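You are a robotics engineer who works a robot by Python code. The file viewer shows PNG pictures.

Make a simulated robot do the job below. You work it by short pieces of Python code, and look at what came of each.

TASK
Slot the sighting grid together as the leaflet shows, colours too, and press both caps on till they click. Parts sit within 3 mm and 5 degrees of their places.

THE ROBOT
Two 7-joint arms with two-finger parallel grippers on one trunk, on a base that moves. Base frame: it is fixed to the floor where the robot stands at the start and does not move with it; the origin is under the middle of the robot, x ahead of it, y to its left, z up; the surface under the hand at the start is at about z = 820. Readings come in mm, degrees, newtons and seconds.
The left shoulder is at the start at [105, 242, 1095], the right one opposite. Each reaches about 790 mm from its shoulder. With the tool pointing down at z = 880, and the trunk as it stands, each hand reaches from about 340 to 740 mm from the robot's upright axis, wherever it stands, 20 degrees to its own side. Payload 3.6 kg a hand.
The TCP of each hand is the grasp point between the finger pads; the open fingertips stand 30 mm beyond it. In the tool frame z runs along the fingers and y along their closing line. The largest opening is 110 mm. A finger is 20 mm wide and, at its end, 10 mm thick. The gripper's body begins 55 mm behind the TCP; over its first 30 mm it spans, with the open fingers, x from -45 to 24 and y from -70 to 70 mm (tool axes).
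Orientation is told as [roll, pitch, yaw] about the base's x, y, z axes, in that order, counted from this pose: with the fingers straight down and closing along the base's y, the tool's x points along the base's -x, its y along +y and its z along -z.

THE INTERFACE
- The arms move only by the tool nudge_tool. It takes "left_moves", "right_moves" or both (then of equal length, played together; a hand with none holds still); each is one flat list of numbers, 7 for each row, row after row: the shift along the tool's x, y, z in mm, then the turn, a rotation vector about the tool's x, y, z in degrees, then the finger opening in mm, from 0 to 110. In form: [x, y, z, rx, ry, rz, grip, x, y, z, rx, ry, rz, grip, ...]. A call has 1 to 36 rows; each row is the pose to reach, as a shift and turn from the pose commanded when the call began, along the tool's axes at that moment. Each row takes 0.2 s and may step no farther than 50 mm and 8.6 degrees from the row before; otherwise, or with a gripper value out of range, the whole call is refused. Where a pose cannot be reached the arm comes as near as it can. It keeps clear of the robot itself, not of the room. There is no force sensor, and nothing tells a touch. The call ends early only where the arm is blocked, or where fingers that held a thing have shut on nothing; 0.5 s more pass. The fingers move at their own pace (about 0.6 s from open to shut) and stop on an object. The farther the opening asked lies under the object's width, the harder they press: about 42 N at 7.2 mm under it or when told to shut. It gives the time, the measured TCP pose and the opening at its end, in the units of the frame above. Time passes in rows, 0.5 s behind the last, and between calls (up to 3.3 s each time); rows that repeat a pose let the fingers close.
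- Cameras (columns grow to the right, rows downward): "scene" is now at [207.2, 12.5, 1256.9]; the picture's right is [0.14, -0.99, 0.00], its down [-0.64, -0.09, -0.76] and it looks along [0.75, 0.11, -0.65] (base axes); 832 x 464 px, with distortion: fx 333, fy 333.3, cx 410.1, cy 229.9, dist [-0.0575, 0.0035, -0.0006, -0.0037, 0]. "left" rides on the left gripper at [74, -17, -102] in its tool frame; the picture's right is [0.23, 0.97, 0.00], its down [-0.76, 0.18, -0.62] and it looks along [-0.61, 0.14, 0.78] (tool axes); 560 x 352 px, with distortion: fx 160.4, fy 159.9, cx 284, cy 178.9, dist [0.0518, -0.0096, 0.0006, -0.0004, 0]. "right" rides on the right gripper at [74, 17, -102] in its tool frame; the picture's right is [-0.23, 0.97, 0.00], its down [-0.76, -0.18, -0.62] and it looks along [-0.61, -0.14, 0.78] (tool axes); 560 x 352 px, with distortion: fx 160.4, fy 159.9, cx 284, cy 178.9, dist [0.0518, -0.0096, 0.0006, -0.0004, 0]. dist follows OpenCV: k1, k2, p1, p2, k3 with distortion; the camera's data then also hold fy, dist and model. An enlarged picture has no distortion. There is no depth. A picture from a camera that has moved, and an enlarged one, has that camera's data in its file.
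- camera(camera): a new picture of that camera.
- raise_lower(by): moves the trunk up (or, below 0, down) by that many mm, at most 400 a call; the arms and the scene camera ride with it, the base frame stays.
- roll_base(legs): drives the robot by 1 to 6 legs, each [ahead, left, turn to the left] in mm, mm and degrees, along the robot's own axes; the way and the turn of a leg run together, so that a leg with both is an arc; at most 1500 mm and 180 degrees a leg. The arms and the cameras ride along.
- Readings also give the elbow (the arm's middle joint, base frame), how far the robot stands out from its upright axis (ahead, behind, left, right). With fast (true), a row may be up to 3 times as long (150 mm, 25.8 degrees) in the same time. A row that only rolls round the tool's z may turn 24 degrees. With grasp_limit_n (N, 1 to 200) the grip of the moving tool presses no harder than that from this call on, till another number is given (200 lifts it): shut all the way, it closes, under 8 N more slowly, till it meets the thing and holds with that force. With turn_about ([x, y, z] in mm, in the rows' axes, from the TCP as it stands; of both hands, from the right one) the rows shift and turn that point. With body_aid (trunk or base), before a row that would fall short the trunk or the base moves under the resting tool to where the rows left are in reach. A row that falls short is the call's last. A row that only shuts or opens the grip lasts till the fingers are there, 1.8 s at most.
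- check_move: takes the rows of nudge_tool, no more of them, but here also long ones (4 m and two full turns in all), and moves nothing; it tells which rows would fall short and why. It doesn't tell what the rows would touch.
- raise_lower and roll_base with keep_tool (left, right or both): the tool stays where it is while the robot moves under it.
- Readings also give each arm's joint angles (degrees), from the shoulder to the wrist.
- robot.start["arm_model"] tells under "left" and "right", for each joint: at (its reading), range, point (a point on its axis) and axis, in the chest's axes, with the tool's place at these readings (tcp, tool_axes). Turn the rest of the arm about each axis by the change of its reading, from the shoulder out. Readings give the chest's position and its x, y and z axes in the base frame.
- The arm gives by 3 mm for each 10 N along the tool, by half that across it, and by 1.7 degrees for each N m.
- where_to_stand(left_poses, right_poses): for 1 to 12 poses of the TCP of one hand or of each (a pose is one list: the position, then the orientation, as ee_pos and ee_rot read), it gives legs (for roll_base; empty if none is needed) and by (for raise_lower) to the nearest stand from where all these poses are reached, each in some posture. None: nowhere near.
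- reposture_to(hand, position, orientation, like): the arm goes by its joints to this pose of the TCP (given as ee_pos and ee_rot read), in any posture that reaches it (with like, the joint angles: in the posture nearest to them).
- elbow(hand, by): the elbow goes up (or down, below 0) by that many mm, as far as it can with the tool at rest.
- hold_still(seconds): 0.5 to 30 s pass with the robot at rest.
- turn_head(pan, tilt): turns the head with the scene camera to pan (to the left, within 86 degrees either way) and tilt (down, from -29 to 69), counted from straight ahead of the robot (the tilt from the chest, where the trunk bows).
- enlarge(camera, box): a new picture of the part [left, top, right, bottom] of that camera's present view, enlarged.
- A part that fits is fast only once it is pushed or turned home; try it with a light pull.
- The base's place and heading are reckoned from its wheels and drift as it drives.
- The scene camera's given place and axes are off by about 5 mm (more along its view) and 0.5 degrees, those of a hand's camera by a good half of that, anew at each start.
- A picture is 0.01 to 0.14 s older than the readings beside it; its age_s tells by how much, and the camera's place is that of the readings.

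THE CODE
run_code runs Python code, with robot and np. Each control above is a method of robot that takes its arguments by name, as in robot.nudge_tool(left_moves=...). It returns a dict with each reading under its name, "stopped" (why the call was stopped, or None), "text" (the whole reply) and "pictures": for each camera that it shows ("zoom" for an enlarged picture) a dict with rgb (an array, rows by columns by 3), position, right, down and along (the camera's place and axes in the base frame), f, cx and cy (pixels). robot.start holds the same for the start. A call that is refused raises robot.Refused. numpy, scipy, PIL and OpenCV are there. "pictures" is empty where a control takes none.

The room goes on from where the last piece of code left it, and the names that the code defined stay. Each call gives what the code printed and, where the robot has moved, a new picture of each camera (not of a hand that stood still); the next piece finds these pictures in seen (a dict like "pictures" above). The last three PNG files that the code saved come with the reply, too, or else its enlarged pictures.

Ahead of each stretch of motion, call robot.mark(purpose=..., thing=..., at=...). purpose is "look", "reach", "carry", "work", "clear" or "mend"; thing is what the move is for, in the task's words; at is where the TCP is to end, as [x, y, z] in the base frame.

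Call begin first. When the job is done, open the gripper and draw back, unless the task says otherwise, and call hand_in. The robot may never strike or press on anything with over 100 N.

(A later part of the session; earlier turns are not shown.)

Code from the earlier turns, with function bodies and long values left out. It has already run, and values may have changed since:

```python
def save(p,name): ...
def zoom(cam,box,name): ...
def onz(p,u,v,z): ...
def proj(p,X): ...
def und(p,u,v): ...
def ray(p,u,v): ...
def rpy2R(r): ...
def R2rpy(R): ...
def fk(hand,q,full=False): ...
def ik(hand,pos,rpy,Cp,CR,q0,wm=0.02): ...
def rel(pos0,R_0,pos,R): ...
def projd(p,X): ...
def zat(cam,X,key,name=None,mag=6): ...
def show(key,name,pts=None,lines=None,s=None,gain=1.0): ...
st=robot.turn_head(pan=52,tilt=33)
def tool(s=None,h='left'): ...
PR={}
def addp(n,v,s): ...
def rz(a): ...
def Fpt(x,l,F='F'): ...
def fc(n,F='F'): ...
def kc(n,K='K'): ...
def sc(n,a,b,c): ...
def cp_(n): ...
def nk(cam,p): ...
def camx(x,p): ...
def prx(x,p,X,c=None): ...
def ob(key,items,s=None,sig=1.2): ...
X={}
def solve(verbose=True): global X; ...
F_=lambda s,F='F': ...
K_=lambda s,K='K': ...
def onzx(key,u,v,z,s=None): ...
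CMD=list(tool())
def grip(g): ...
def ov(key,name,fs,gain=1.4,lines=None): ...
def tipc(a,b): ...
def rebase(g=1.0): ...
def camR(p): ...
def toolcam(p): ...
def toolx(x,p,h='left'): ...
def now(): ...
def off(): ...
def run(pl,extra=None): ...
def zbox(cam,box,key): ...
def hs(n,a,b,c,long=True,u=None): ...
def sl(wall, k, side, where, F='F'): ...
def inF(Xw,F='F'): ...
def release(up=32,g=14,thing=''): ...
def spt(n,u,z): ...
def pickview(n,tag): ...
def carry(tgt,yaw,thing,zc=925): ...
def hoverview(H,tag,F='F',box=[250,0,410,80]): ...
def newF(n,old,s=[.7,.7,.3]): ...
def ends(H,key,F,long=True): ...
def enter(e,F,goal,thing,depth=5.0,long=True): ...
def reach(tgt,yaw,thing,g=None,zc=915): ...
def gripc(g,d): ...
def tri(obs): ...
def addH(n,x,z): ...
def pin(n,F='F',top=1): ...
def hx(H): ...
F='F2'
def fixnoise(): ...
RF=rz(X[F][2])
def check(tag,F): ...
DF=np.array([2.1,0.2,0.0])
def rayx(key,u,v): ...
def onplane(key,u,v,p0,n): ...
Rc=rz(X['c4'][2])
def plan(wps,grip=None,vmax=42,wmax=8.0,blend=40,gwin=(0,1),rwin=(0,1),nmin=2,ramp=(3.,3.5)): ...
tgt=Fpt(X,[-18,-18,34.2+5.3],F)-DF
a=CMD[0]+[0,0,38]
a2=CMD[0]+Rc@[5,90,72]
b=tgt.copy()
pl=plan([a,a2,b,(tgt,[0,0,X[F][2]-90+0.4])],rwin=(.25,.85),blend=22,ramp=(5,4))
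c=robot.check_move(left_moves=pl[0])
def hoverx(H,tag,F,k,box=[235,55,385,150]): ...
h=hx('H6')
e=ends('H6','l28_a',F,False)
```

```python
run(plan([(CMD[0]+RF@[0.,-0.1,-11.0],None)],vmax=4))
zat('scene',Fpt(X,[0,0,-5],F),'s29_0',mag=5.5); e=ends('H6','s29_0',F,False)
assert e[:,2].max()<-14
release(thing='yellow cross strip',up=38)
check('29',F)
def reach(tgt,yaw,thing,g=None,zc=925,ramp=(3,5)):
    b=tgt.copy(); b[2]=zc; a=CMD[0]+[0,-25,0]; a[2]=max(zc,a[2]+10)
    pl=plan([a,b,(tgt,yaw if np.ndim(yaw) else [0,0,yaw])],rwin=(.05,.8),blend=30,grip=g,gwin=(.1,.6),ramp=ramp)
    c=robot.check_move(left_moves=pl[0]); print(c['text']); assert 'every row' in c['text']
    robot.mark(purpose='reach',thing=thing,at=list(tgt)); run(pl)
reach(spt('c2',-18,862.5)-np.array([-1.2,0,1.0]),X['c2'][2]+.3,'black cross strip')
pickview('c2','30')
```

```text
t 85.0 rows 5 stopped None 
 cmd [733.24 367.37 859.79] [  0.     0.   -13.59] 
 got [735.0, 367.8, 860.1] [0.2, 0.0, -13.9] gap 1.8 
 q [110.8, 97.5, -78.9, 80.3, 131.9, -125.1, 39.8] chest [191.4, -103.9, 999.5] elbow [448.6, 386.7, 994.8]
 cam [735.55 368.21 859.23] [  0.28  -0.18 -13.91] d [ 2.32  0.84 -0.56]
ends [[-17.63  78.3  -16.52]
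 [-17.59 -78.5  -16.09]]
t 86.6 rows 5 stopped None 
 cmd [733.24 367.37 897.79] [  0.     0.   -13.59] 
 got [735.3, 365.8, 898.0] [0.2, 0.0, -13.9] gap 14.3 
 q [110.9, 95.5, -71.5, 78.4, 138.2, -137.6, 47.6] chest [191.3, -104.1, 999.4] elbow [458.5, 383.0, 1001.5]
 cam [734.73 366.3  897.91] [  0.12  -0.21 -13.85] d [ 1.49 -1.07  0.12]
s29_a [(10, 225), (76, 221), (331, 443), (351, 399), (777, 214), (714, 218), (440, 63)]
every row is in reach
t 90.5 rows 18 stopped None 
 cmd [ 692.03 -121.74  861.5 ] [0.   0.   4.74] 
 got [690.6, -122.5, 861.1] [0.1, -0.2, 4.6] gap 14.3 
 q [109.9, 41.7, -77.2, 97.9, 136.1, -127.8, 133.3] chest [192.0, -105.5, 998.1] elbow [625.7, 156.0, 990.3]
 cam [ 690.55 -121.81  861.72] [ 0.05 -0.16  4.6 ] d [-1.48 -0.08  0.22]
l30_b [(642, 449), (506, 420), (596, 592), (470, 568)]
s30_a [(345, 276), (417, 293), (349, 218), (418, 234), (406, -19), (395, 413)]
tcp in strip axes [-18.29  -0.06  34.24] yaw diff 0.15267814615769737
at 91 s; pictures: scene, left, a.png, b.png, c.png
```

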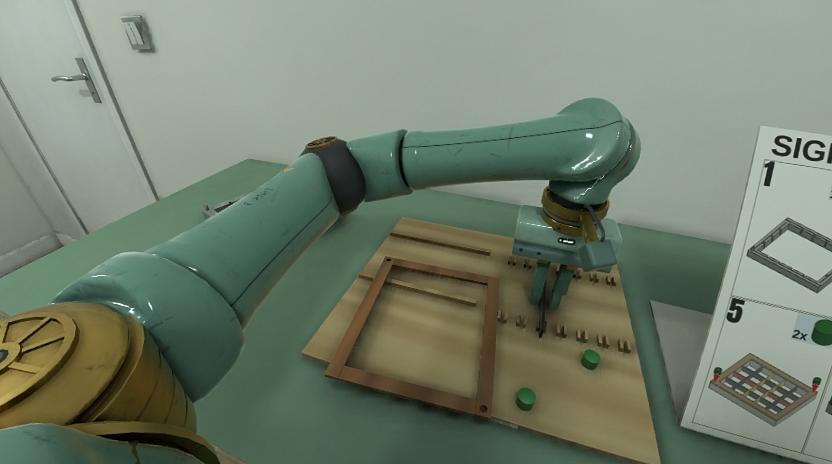

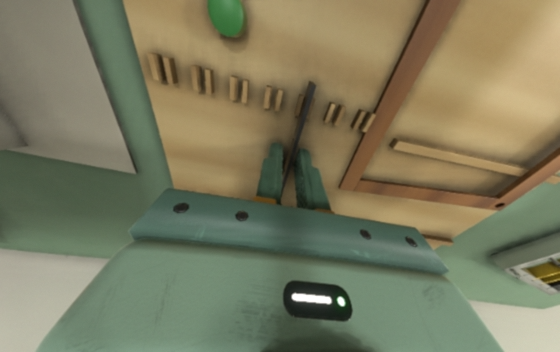

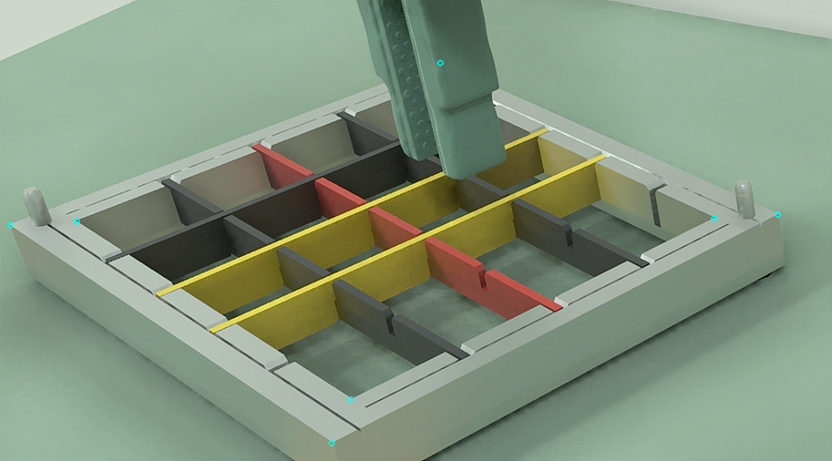

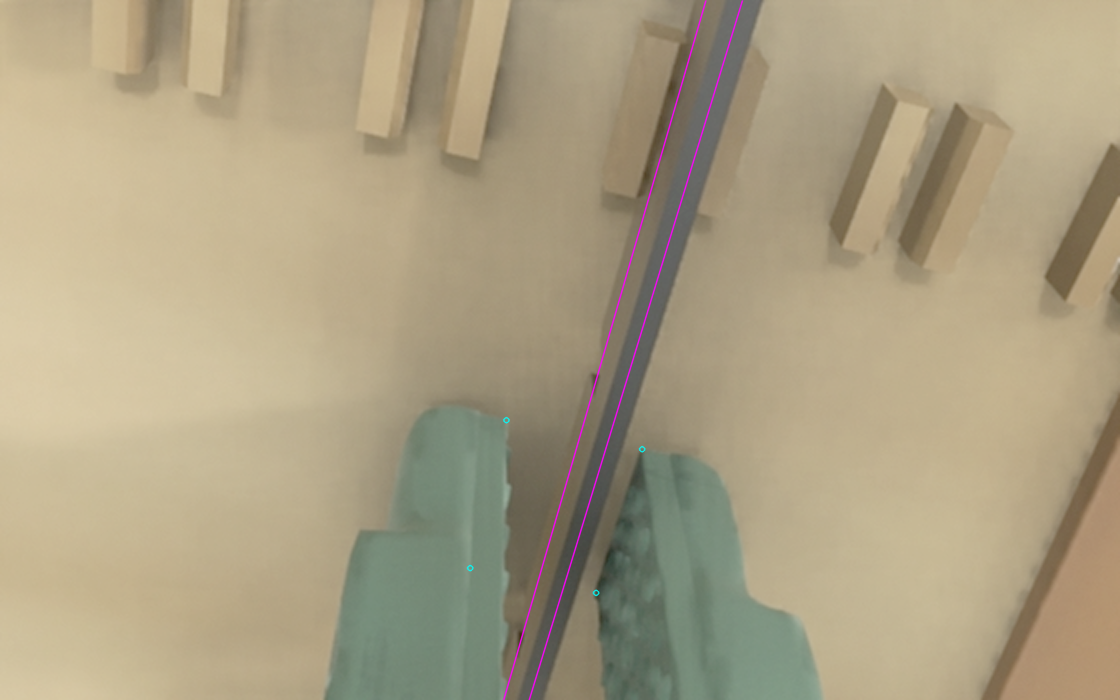

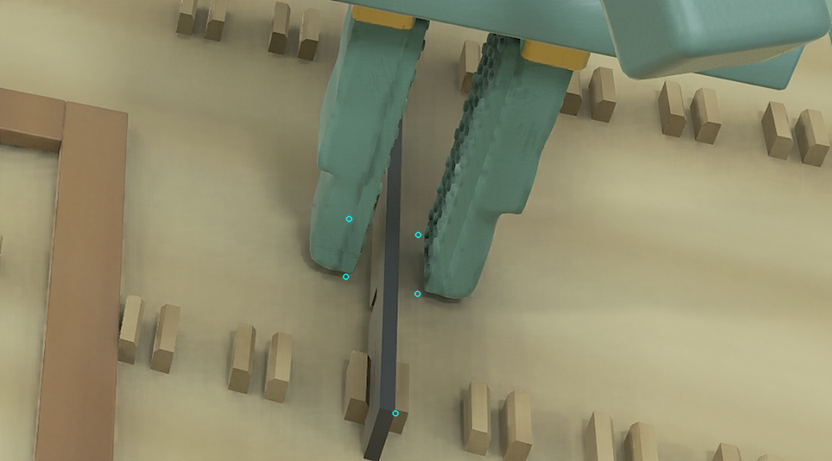

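```python
zbox('left',[325,130,425,200],'l30_k3'); zbox('left',[450,160,550,225],'l30_k4'); zbox('left',[180,0,280,60],'l30_cap')
zbox('scene',[365,235,515,315],'s30_kf'); zbox('scene',[315,335,515,430],'s30_kn')
gripc(0,rz(X['c2'][2])@[0,1.6,0])
assert st['left_finger_gap']>0.6
addH('H7',-18.3,33.5)
carry(Fpt(X,[-54,18.3,33.5+5],F)-DF,X[F][2]-90+0.35,'black cross strip',zc=930)
hoverx('H7','31',F,-1.5)
```

```text
t 91.0 rows 2 stopped None 
 cmd [ 691.91 -120.14  861.5 ] [0.   0.   4.74] 
 got [691.5, -121.4, 861.8] [0.1, -0.3, 4.6] gap 2.2 
 q [109.9, 42.0, -77.1, 98.1, 136.0, -127.7, 133.1] chest [191.8, -105.7, 998.1] elbow [625.9, 155.5, 992.8]
 cam [ 690.71 -121.36  862.76] [ 0.11 -0.17  4.48] d [-1.2  -1.22  1.26]
every row is in reach
t 94.8 rows 17 stopped None 
 cmd [689.26 341.66 880.82] [  0.     0.   -13.61] 
 got [691.0, 343.6, 881.2] [-0.1, -0.1, -13.7] gap 2.2 
 q [110.3, 104.1, -74.9, 94.1, 139.1, -131.1, 51.3] chest [191.2, -105.7, 999.1] elbow [414.5, 399.0, 1001.4]
 cam [693.83 344.96 881.34] [ -0.19  -0.23 -13.77] d [4.57 3.3  0.52]
l31_a [(587, 225), (554, 216), (535, 189), (470, 221), (527, 237), (797, 310), (850, 325), (1100, 393), (1149, 406), (1381, 469), (1427, 482)]
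l31_b [(360, 401), (943, 500), (485, 437), (609, 458), (728, 478), (841, 497)]
s31_a [(19, 237), (84, 233), (336, 453), (356, 410), (778, 227), (715, 231), (444, 77), (433, 100), (254, 316), (259, 319), (273, 361), (657, 140), (664, 177)]
at 95 s; pictures: scene, left, a.png, b.png, c.png
```

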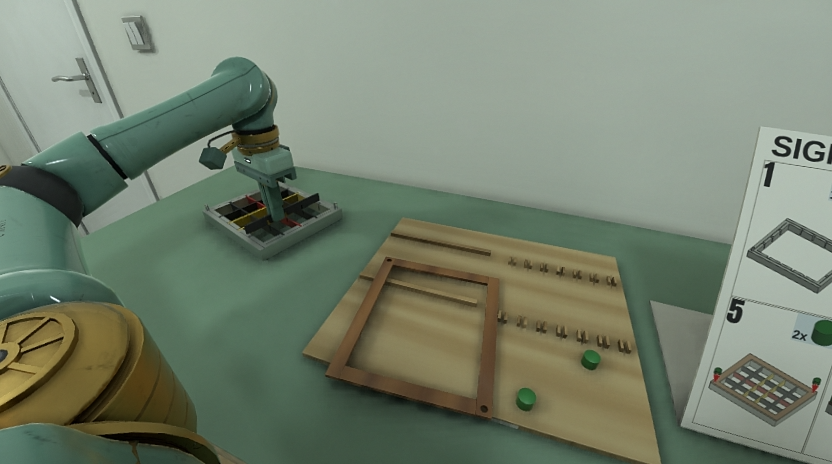

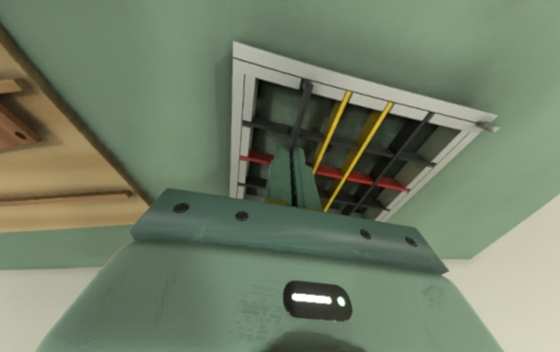

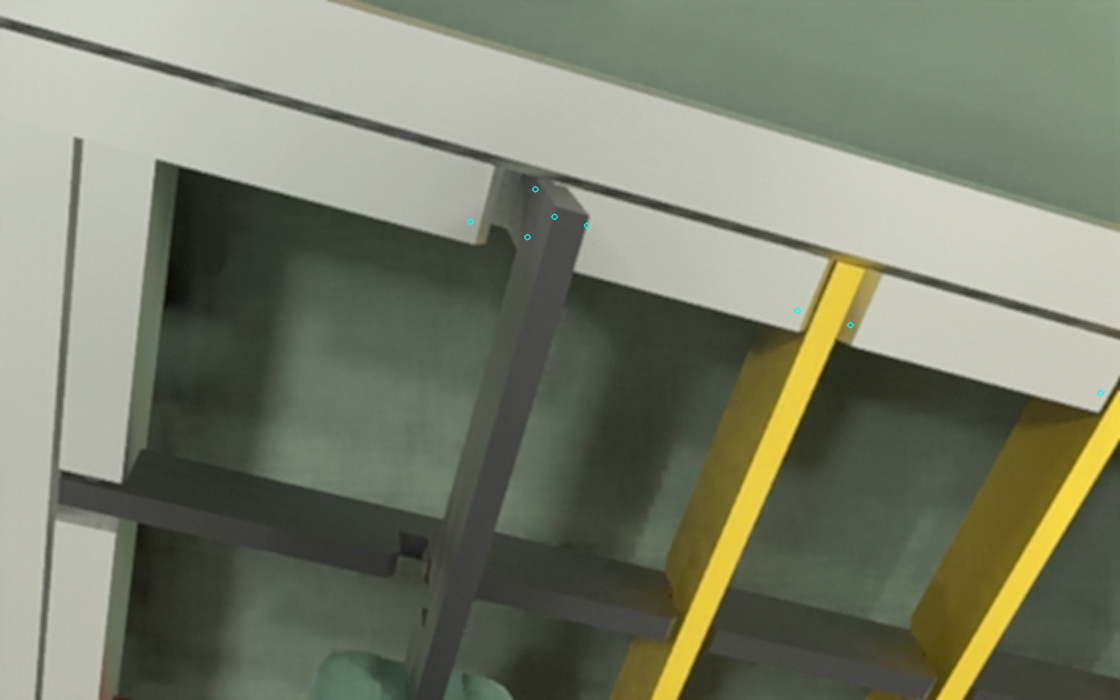

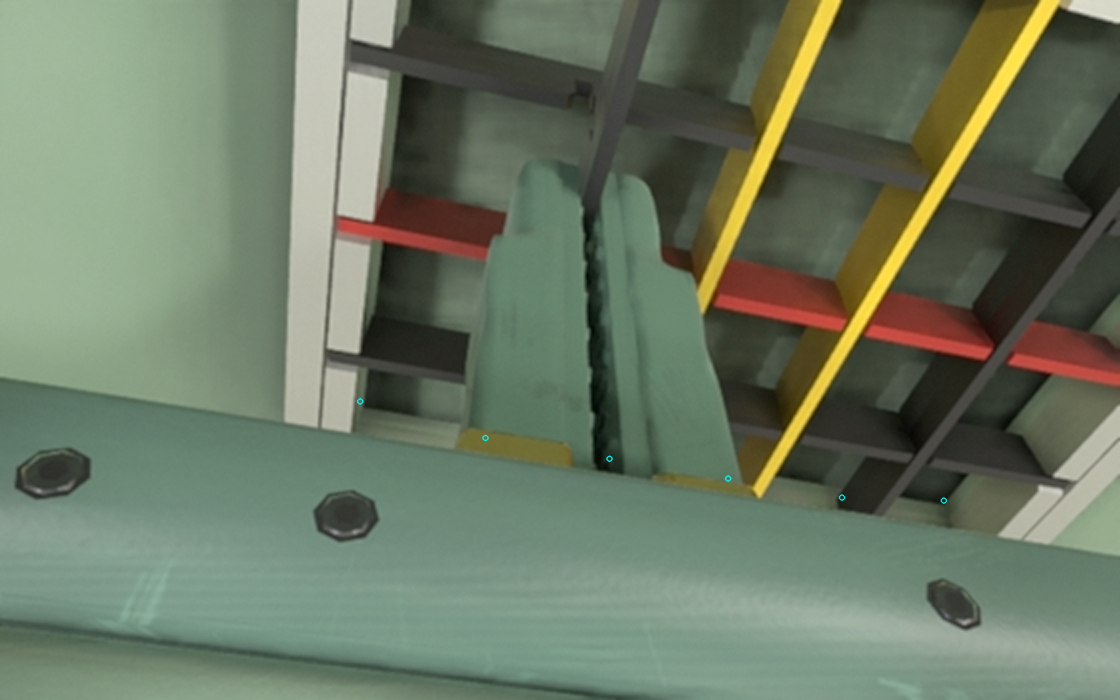

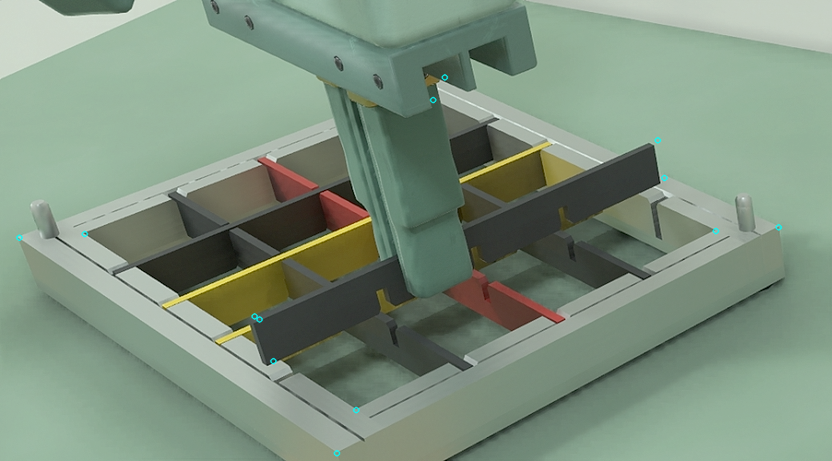

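```python
h=hx('H7')
ob('l31_a',[(h(1,1,1),589,216),(h(1,-1,1),556,208),(h(1,-1,0),537,181),(fc('Bi',F),156,160),(sl('+v',-1.5,-1,'top',F),474,243),(sl('+v',-.5,-1,'top',F),798,331),(sl('+v',-.5,1,'top',F),852,345),(sl('+v',.5,-1,'top',F),1098,411)])
ob('l31_b',[(fc('Cib',F),364,405),(fc('Dib',F),946,503)])
ob('s31_a',F_('A 19 237,Ai 84 234,B 336 453,Bi 355 410,C 778 227,Ci 715 231',F)+[(h(1,-1,1),251,323),(h(1,-1,0),265,365),(h(-1,-1,1),654,145),(h(-1,-1,0),660,182)])
fixnoise(); PR['n_left_%.1f'%st['t']][1][:3]=1.5
solve(['F2','H7','n_left_%.1f'%st['t']])
e=ends('H7','l31_a',F,False)
enter(e,F,[-1.5*X['slot'][0],0.],'black cross strip',long=False)
hoverx('H7','32',F,-1.5); e=ends('H7','l32_a',F,False)
```

```text
rms 0.54
  out 2 fr_a (127.0, 240.0) [-2.96 -0.98]
  out 8 fr_b (722.0, 241.0) [ 1.36 -2.66]
  out 72 h1_e (294.0, 221.0) [-4.42 -1.52]
F2 [722.19 389.89  76.05] +- [0.31 0.3  0.07]
H7 [-17.49  -0.04  33.66  -0.07   0.32   0.01] +- [0.24 0.2  0.53 0.43 0.2  0.12]
n_left_94.8 [-2.08 -0.63  0.25 -0.01 -0.   -0.05] +- [0.33 0.33 0.46 0.08 0.08 0.07]
ends [[-51.83  79.33   5.78]
 [-51.5  -77.48   5.54]]
corr [-2.25 -0.93] -0.12223673009244253
t 96.0 rows 5 stopped None 
 cmd [689.61 339.25 870.16] [  0.     0.   -13.73] 
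 got [691.0, 339.0, 876.0] [0.1, -0.2, -14.0] gap 2.2 
 q [110.1, 104.3, -75.9, 95.1, 137.8, -129.0, 50.5] chest [191.8, -105.9, 1000.5] elbow [416.2, 397.8, 1002.1]
 cam [690.72 340.49 876.11] [  0.09  -0.21 -13.96] d [1.11 1.24 5.95]
l32_a [(589, 216), (556, 208), (537, 180), (513, 265), (571, 280), (845, 352), (898, 367), (1151, 433), (1200, 446), (1434, 508), (1480, 520)]
l32_b [(374, 423), (962, 517), (501, 459), (626, 479), (745, 498), (860, 516)]
s32_a [(18, 236), (83, 232), (336, 452), (355, 409), (778, 226), (715, 229), (443, 76), (432, 98), (258, 337), (263, 340), (276, 382), (663, 160), (669, 197)]
ends [[-55.5   79.41   0.32]
 [-55.54 -77.4    0.03]]
at 96 s; pictures: scene, left, a.png, b.png, c.png
```

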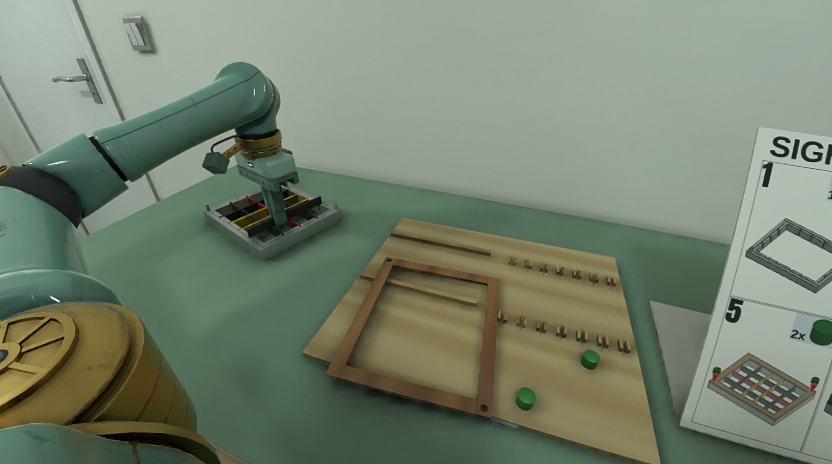

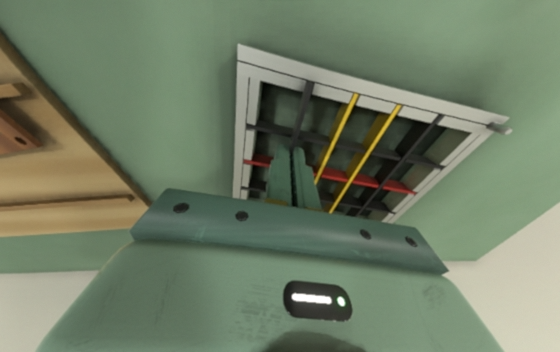

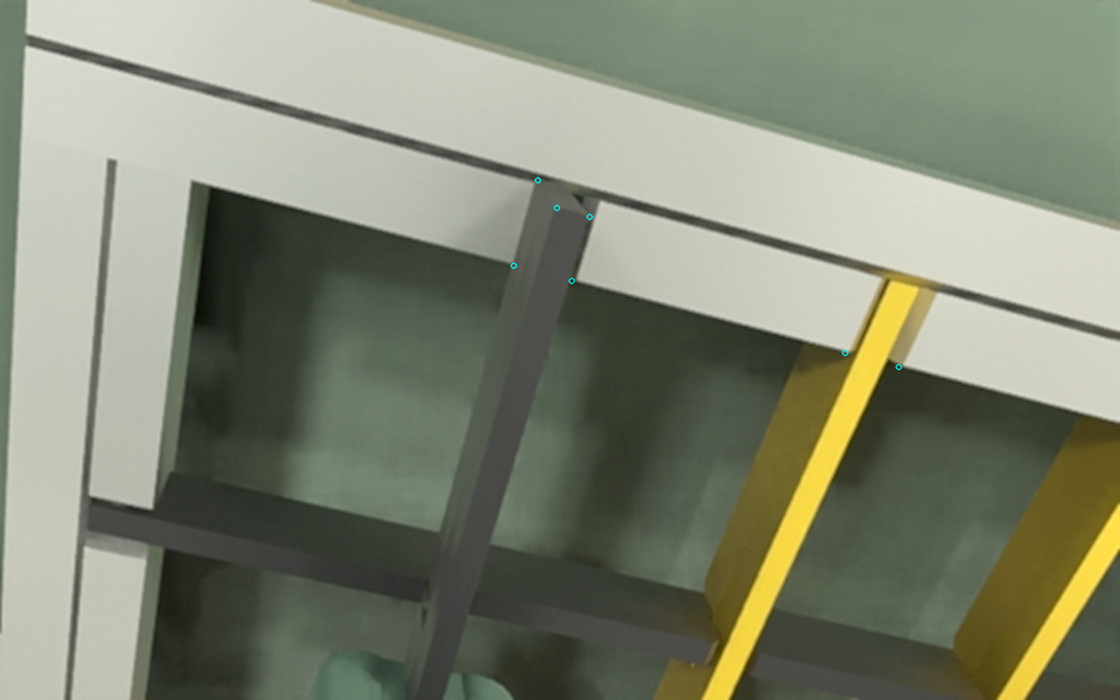

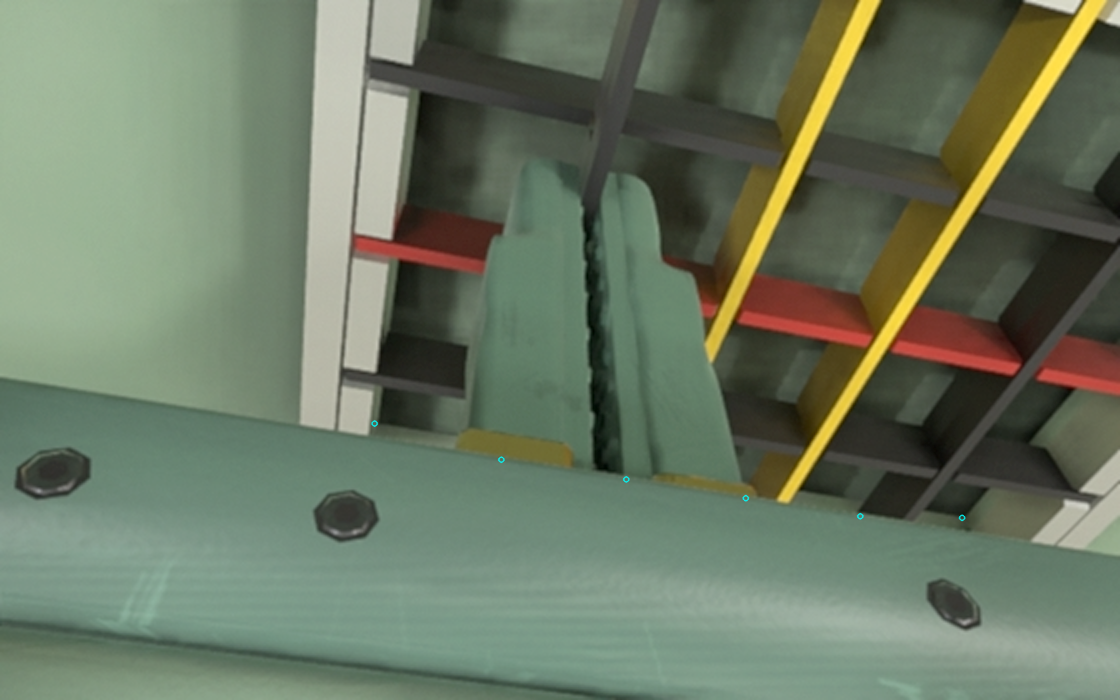

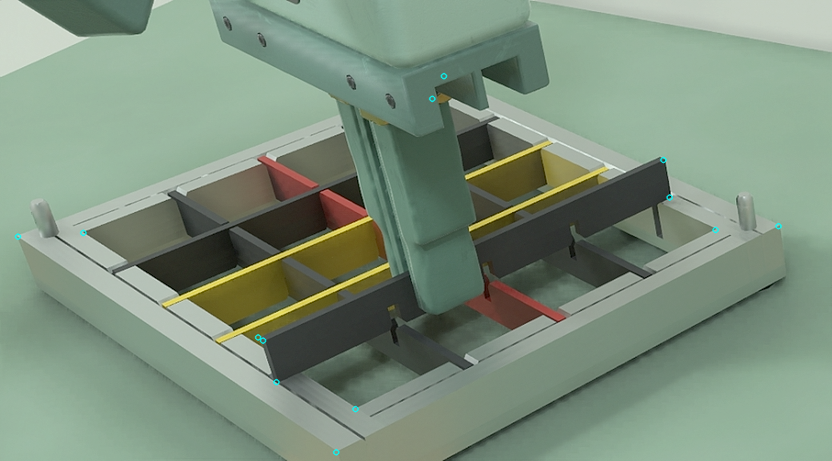

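```python
ob('l32_a',[(h(1,1,1),589,216),(h(1,-1,1),556,208),(fc('Bi',F),191,181),(sl('+v',-1.5,1,'top',F),577,281),(sl('+v',-.5,-1,'top',F),850,353),(sl('+v',-.5,1,'top',F),904,367)])
ob('l32_b',[(fc('Cib',F),377,423),(fc('Dib',F),966,518)])
ob('s32_a',F_('A 18 236,Ai 83 232,B 336 452,Bi 355 409,C 778 226,Ci 715 229',F)+[(h(1,-1,1),263,341),(h(1,-1,0),276,382),(h(-1,-1,1),663,160),(h(-1,-1,0),670,197)])
fixnoise(); PR['n_left_94.8'][1][:3]=1.5
solve(['F2','H7','n_left_%.1f'%st['t']])
e=ends('H7','l32_a',F,False)
cor=np.array([-1.5*X['slot'][0],0])-e.mean(0)[:2]; print(cor)
t=CMD[0]+RF@np.r_[cor*0.85,7.5]
robot.mark(purpose='mend',thing='black cross strip',at=list(t))
run(plan([CMD[0]+[0,0,6.5],(t,None)],vmax=4,blend=1))
hoverx('H7','33',F,-1.5); e=ends('H7','l33_a',F,False)
```

```text
rms 0.53
  out 2 fr_a (127.0, 240.0) [-2.94 -0.99]
  out 8 fr_b (722.0, 241.0) [ 1.36 -2.66]
  out 72 h1_e (294.0, 221.0) [-4.42 -1.52]
F2 [722.19 389.96  76.04] +- [0.29 0.29 0.07]
H7 [-17.44  -0.02  33.59  -0.09   0.32  -0.01] +- [0.23 0.19 0.47 0.41 0.15 0.11]
n_left_96.0 [-0.11 -0.5   0.01 -0.02  0.   -0.03] +- [0.31 0.3  0.4  0.08 0.07 0.07]
ends [[-56.07  79.42   0.4 ]
 [-56.12 -77.36   0.12]]
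[ 2.14 -1.03]
t 97.2 rows 4 stopped None 
 cmd [690.9  340.81 877.66] [  0.     0.   -13.73] 
 got [691.6, 341.0, 876.4] [-0.1, -0.1, -14.0] gap 2.2 
 q [109.8, 104.2, -75.3, 94.8, 138.2, -129.4, 50.5] chest [191.8, -105.4, 998.9] elbow [412.9, 398.2, 1000.8]
 cam [692.79 342.23 877.44] [ -0.02  -0.11 -14.13] d [ 1.89  1.42 -0.22]
l33_a [(589, 216), (556, 207), (538, 180), (495, 240), (554, 255), (828, 327), (882, 342), (1137, 408), (1186, 421), (1422, 483), (1469, 495)]
l33_b [(369, 415), (959, 510), (496, 451), (621, 471), (741, 490), (856, 508)]
s33_a [(18, 237), (83, 234), (335, 453), (355, 410), (777, 227), (714, 231), (443, 77), (432, 100), (257, 330), (262, 333), (275, 374), (662, 155), (668, 192)]
ends [[-53.27  77.9    1.84]
 [-53.72 -78.88   1.26]]
at 97 s; pictures: scene, a.png, b.png, c.png
```

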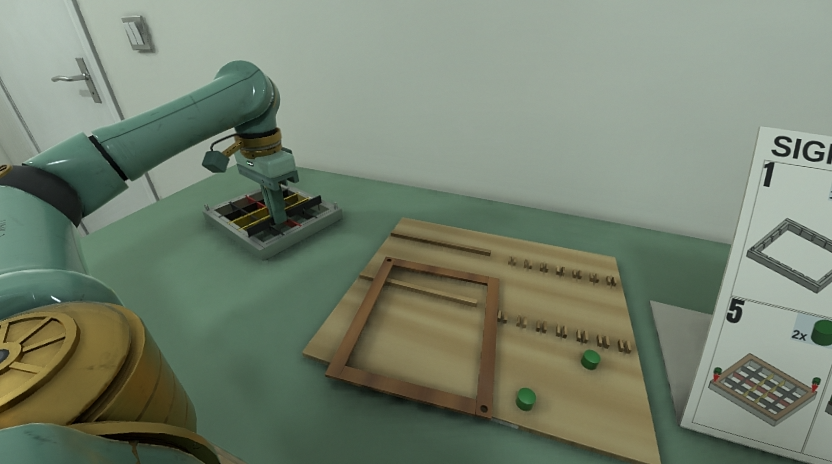

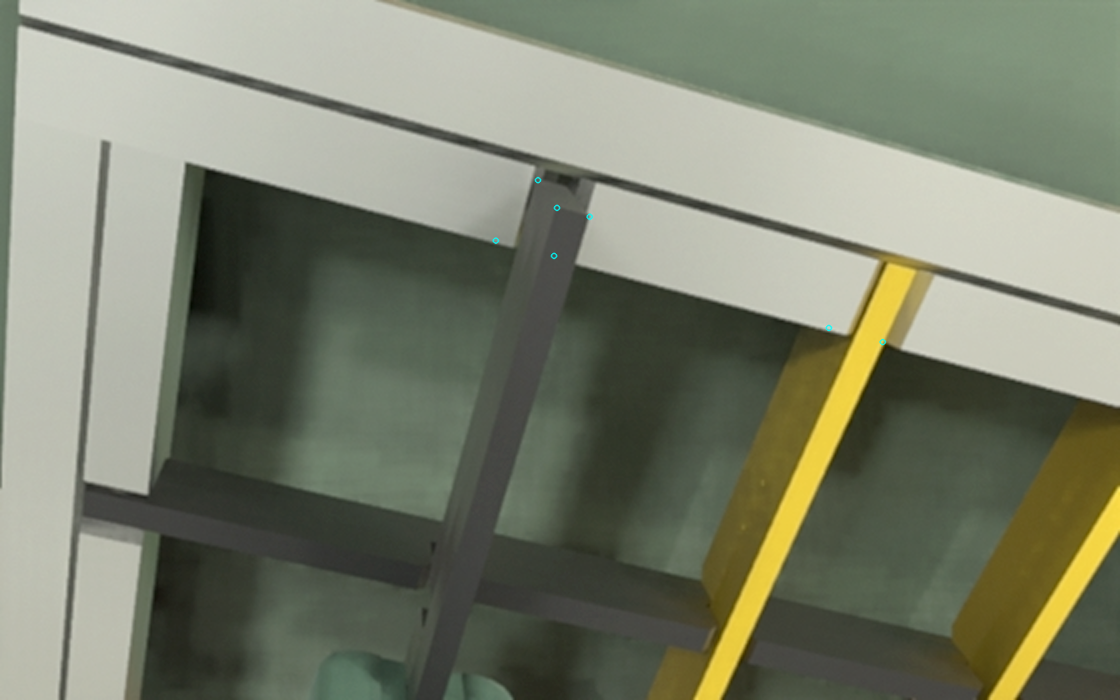

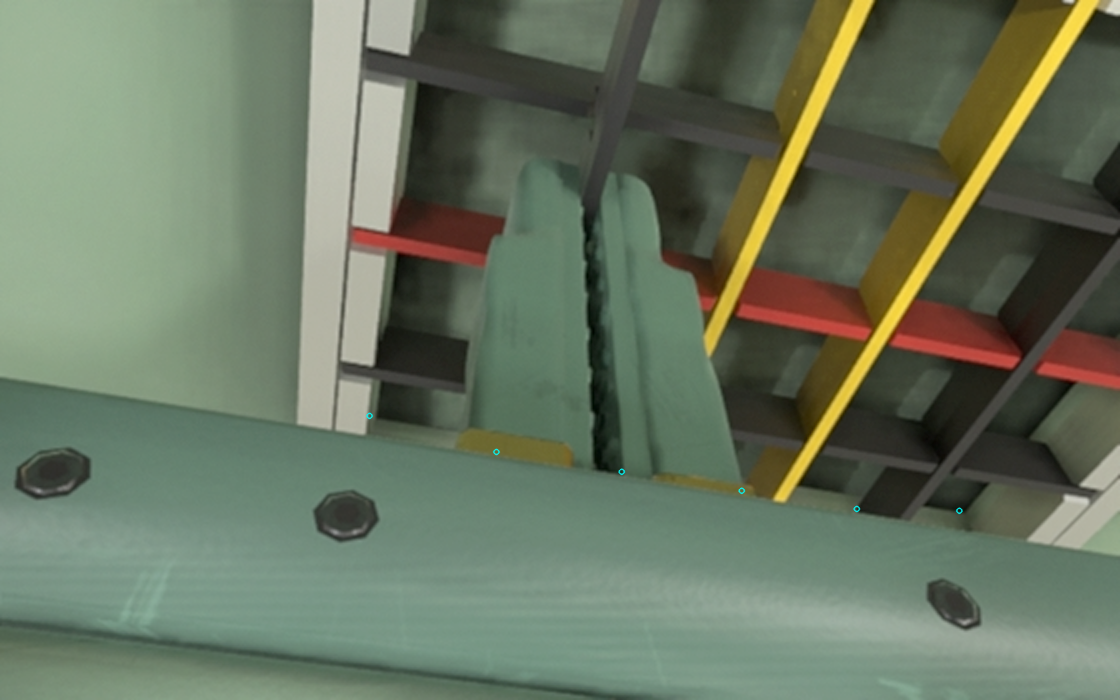

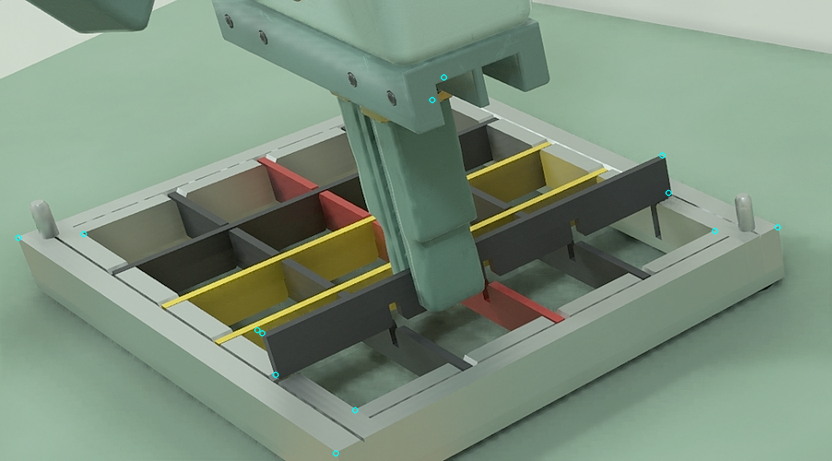

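```python
def fixnoise():
    for n in PR:
        if n.startswith('n_left'): PR[n]=(PR[n][0],np.array([1.,1.,.8,.08,.08,.08]))
        if n.startswith('n_scene') and n!='n_scene_3.8': PR[n]=(PR[n][0],np.array([.3,.3,.3,.05,.05,.05]))
ob('l33_a',[(h(1,1,1),589,216),(h(1,-1,1),556,208),(fc('Bi',F),185,162),(sl('+v',-1.5,-1,'top',F),513,247),(sl('+v',-.5,-1,'top',F),847,335),(sl('+v',-.5,1,'top',F),901,348)])
ob('l33_b',[(fc('Cib',F),376,417),(fc('Dib',F),966,513)])
ob('s33_a',F_('A 18 237,Ai 83 234,B 335 453,Bi 354 410,C 777 227,Ci 714 231',F)+[(h(1,-1,1),263,336),(h(1,-1,0),277,378),(h(-1,-1,1),664,157),(h(-1,-1,0),671,194)])
fixnoise(); solve(['F2','H7','n_left_%.1f'%st['t']])
e=ends('H7','l33_a',F,False)
```

```text
rms 0.52
  out 2 fr_a (127.0, 240.0) [-2.94 -0.99]
  out 8 fr_b (722.0, 241.0) [ 1.38 -2.64]
  out 72 h1_e (294.0, 221.0) [-4.42 -1.53]
F2 [722.33 390.18  76.04] +- [0.32 0.31 0.07]
H7 [-17.41  -0.04  33.48  -0.09   0.3   -0.01] +- [0.23 0.18 0.44 0.4  0.13 0.11]
n_left_97.2 [-0.5  -1.59 -0.3  -0.03 -0.01 -0.01] +- [0.32 0.32 0.37 0.08 0.07 0.07]
ends [[-55.21  78.11   1.58]
 [-55.67 -78.71   1.12]]
at 97 s; pictures: none, as the robot has not moved
```

```python
t=CMD[0]+RF@[1.4,0.3,-5.5]
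robot.mark(purpose='carry',thing='black cross strip',at=list(CMD[0]+RF@[1.4,0.3,-17.4]))
run(plan([CMD[0]+RF@[1.4,0.3,0],(t,rz(.15)@CMD[1])],vmax=2.5,blend=.5,rwin=(0,.3)))
hoverx('H7','34',F,-1.5); e=ends('H7','l34_a',F,False)
```

```text
t 98.6 rows 5 stopped None 
 cmd [690.95 342.24 872.16] [  0.     0.   -13.58] 
 got [691.7, 341.3, 872.5] [-0.1, -0.1, -13.9] gap 2.2 
 q [109.7, 104.3, -76.1, 94.6, 137.3, -128.2, 49.6] chest [191.7, -105.5, 999.0] elbow [416.6, 403.6, 1001.3]
 cam [692.84 342.13 873.19] [ -0.07  -0.09 -13.99] d [ 1.89 -0.11  1.04]
l34_a [(589, 216), (557, 207), (538, 180), (504, 250), (563, 266), (845, 340), (900, 355), (1160, 424), (1211, 437), (1451, 501), (1499, 513)]
l34_b [(367, 426), (964, 523), (496, 463), (623, 483), (744, 503), (861, 521)]
s34_a [(18, 237), (84, 234), (336, 453), (355, 410), (777, 227), (715, 231), (444, 77), (432, 100), (262, 341), (266, 345), (280, 386), (664, 165), (670, 202)]
ends [[-53.81  77.97  -2.33]
 [-53.84 -78.85  -2.89]]
at 99 s; pictures: scene, left, a.png, b.png, c.png
```

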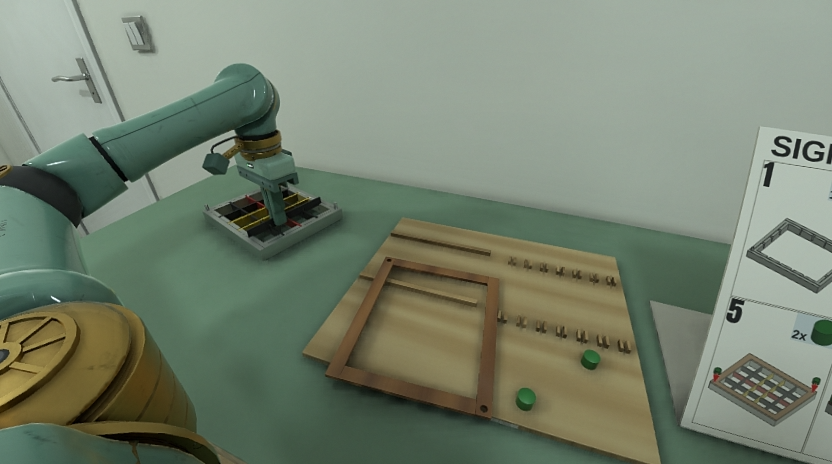

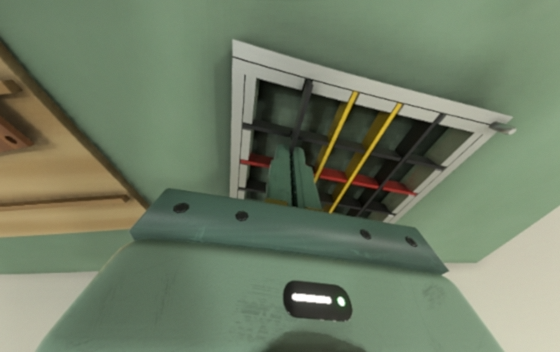

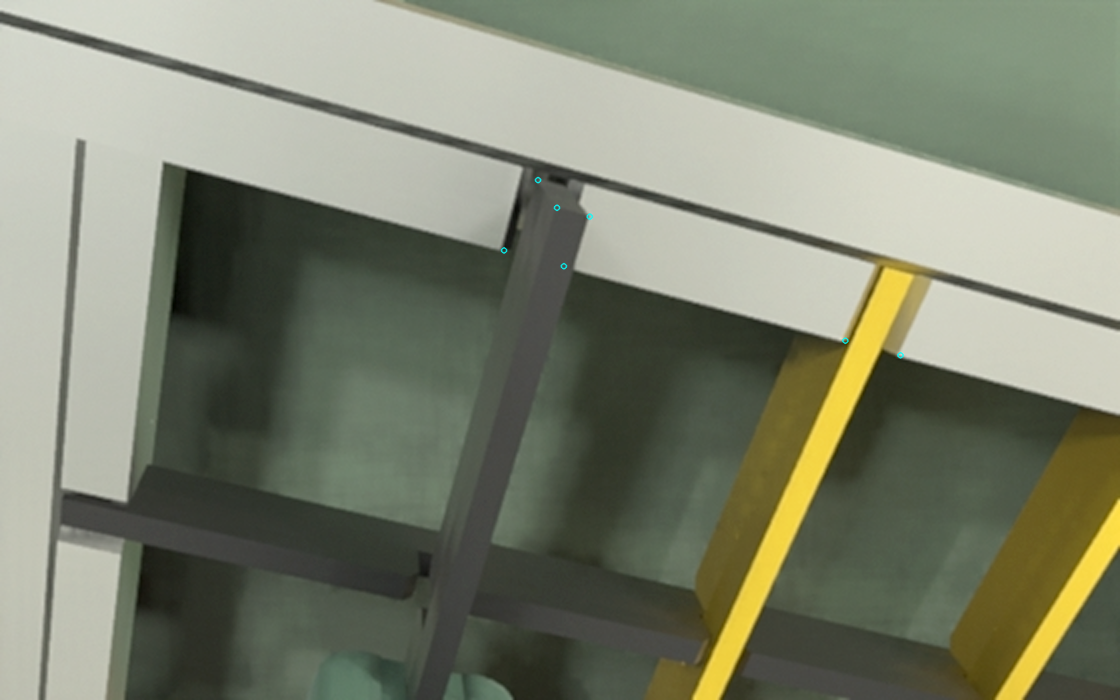

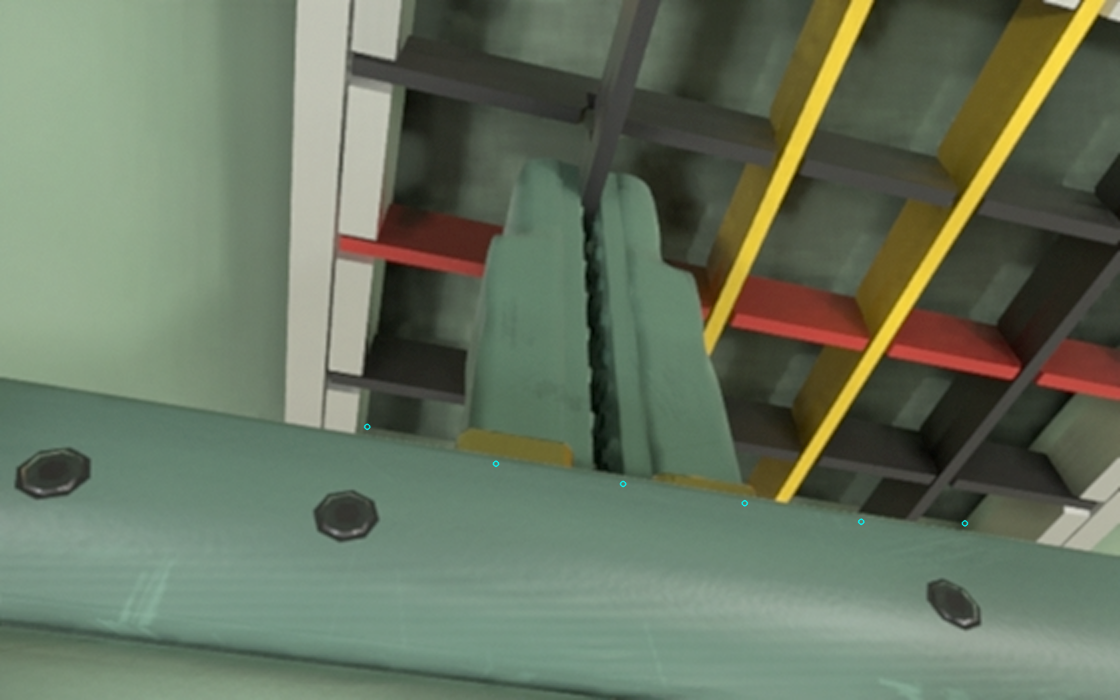

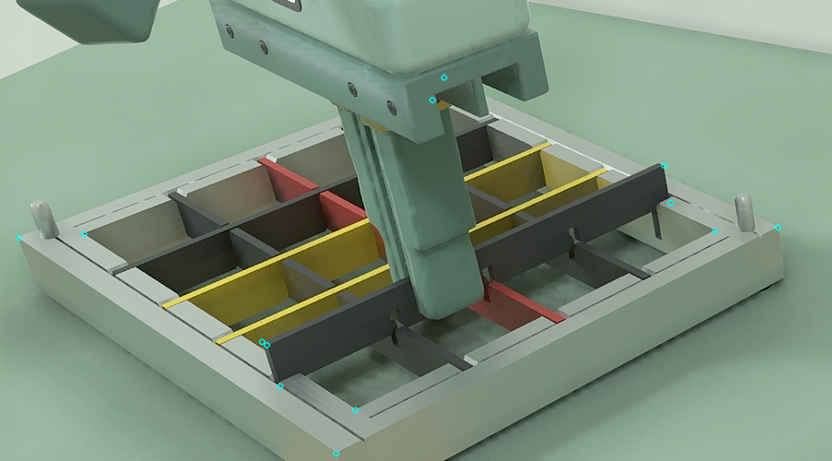

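```python
run(plan([(CMD[0]+RF@[0.,0.2,-13.2],None)],vmax=4))
zat('scene',Fpt(X,[0,0,-5],F),'s35_0',mag=5.5); e=ends('H7','s35_0',F,False)
assert e[:,2].max()<-14
release(thing='black cross strip',up=38)
check('35',F)
zbox('scene',[365,235,515,315],'s35_kf'); zbox('scene',[315,335,515,430],'s35_kn')
show('s35_kf','b.png'); show('s35_kn','c.png')
```

```text
t 100.2 rows 6 stopped None 
 cmd [690.75 342.29 858.96] [  0.     0.   -13.58] 
 got [692.2, 341.2, 860.7] [0.0, -0.2, -13.9] gap 2.2 
 q [109.8, 104.9, -78.5, 95.3, 134.7, -124.2, 47.1] chest [191.6, -105.5, 999.0] elbow [412.3, 401.7, 998.3]
 cam [692.56 343.29 860.47] [ -0.1   -0.23 -14.01] d [1.81 1.01 1.51]
ends [[-52.75  78.44 -15.2 ]
 [-52.83 -78.38 -15.39]]
t 101.7 rows 5 stopped None 
 cmd [690.75 342.29 896.96] [  0.     0.   -13.58] 
 got [693.1, 340.8, 897.5] [-0.1, -0.2, -13.9] gap 14.0 
 q [109.1, 103.2, -70.6, 93.4, 142.9, -136.3, 55.0] chest [192.8, -105.2, 998.8] elbow [415.7, 396.9, 1001.2]
 cam [692.51 341.37 899.63] [ -0.17  -0.22 -14.02] d [ 1.76 -0.92  2.67]
s35_a [(10, 226), (76, 223), (331, 444), (350, 401), (779, 216), (715, 220), (441, 64)]
at 102 s; pictures: scene, left, a.png, b.png, c.png
```

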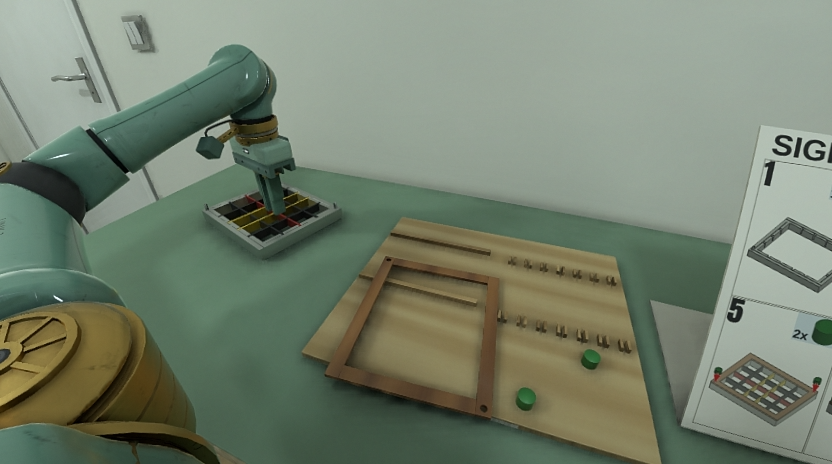

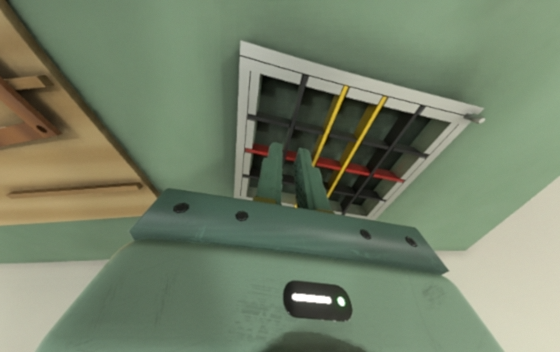

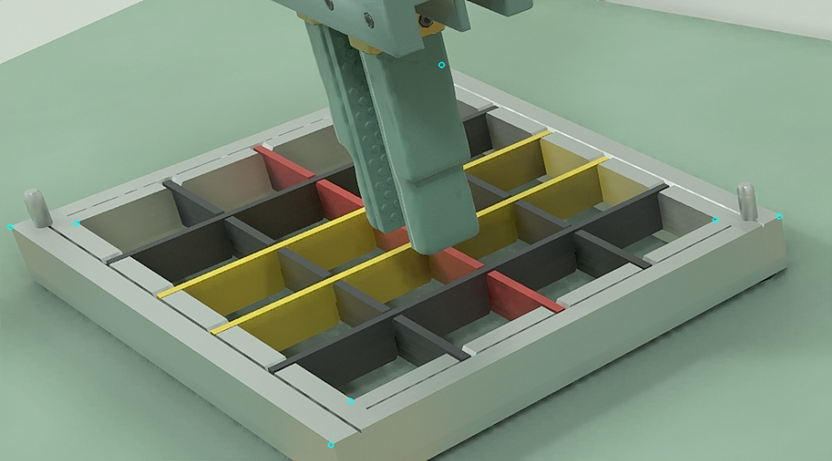

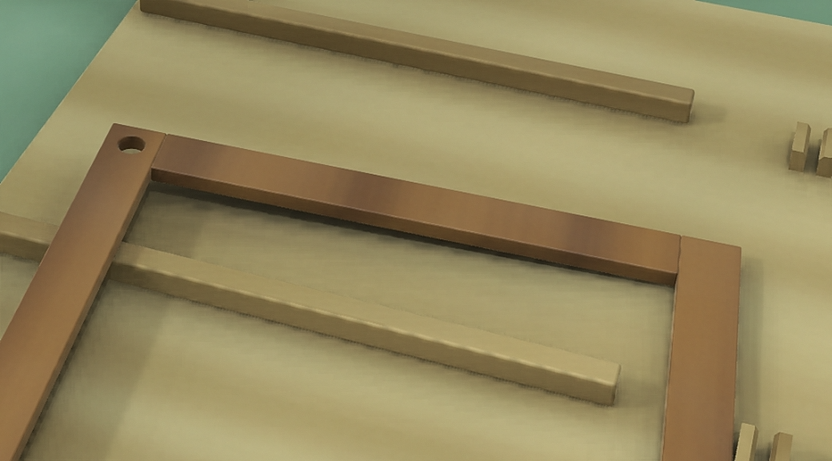

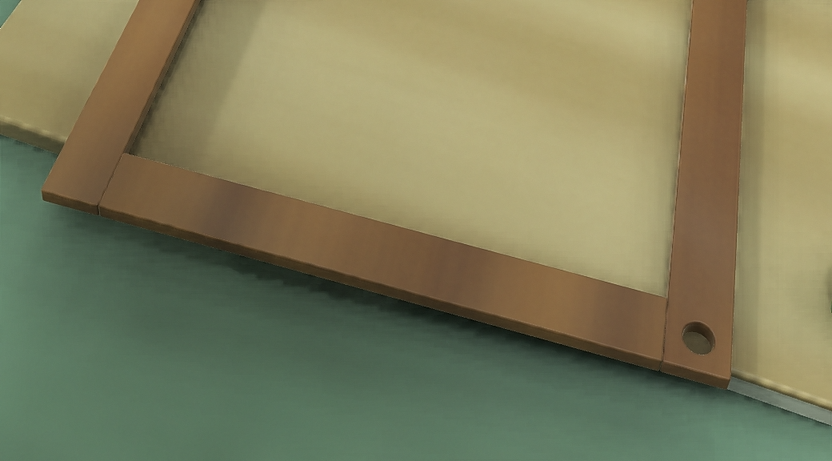

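```python
show('l30_k3','a.png'); show('l30_k4','b.png'); show('l22_cap','c.png')
```

```text
at 102 s; pictures: a.png, b.png, c.png
```

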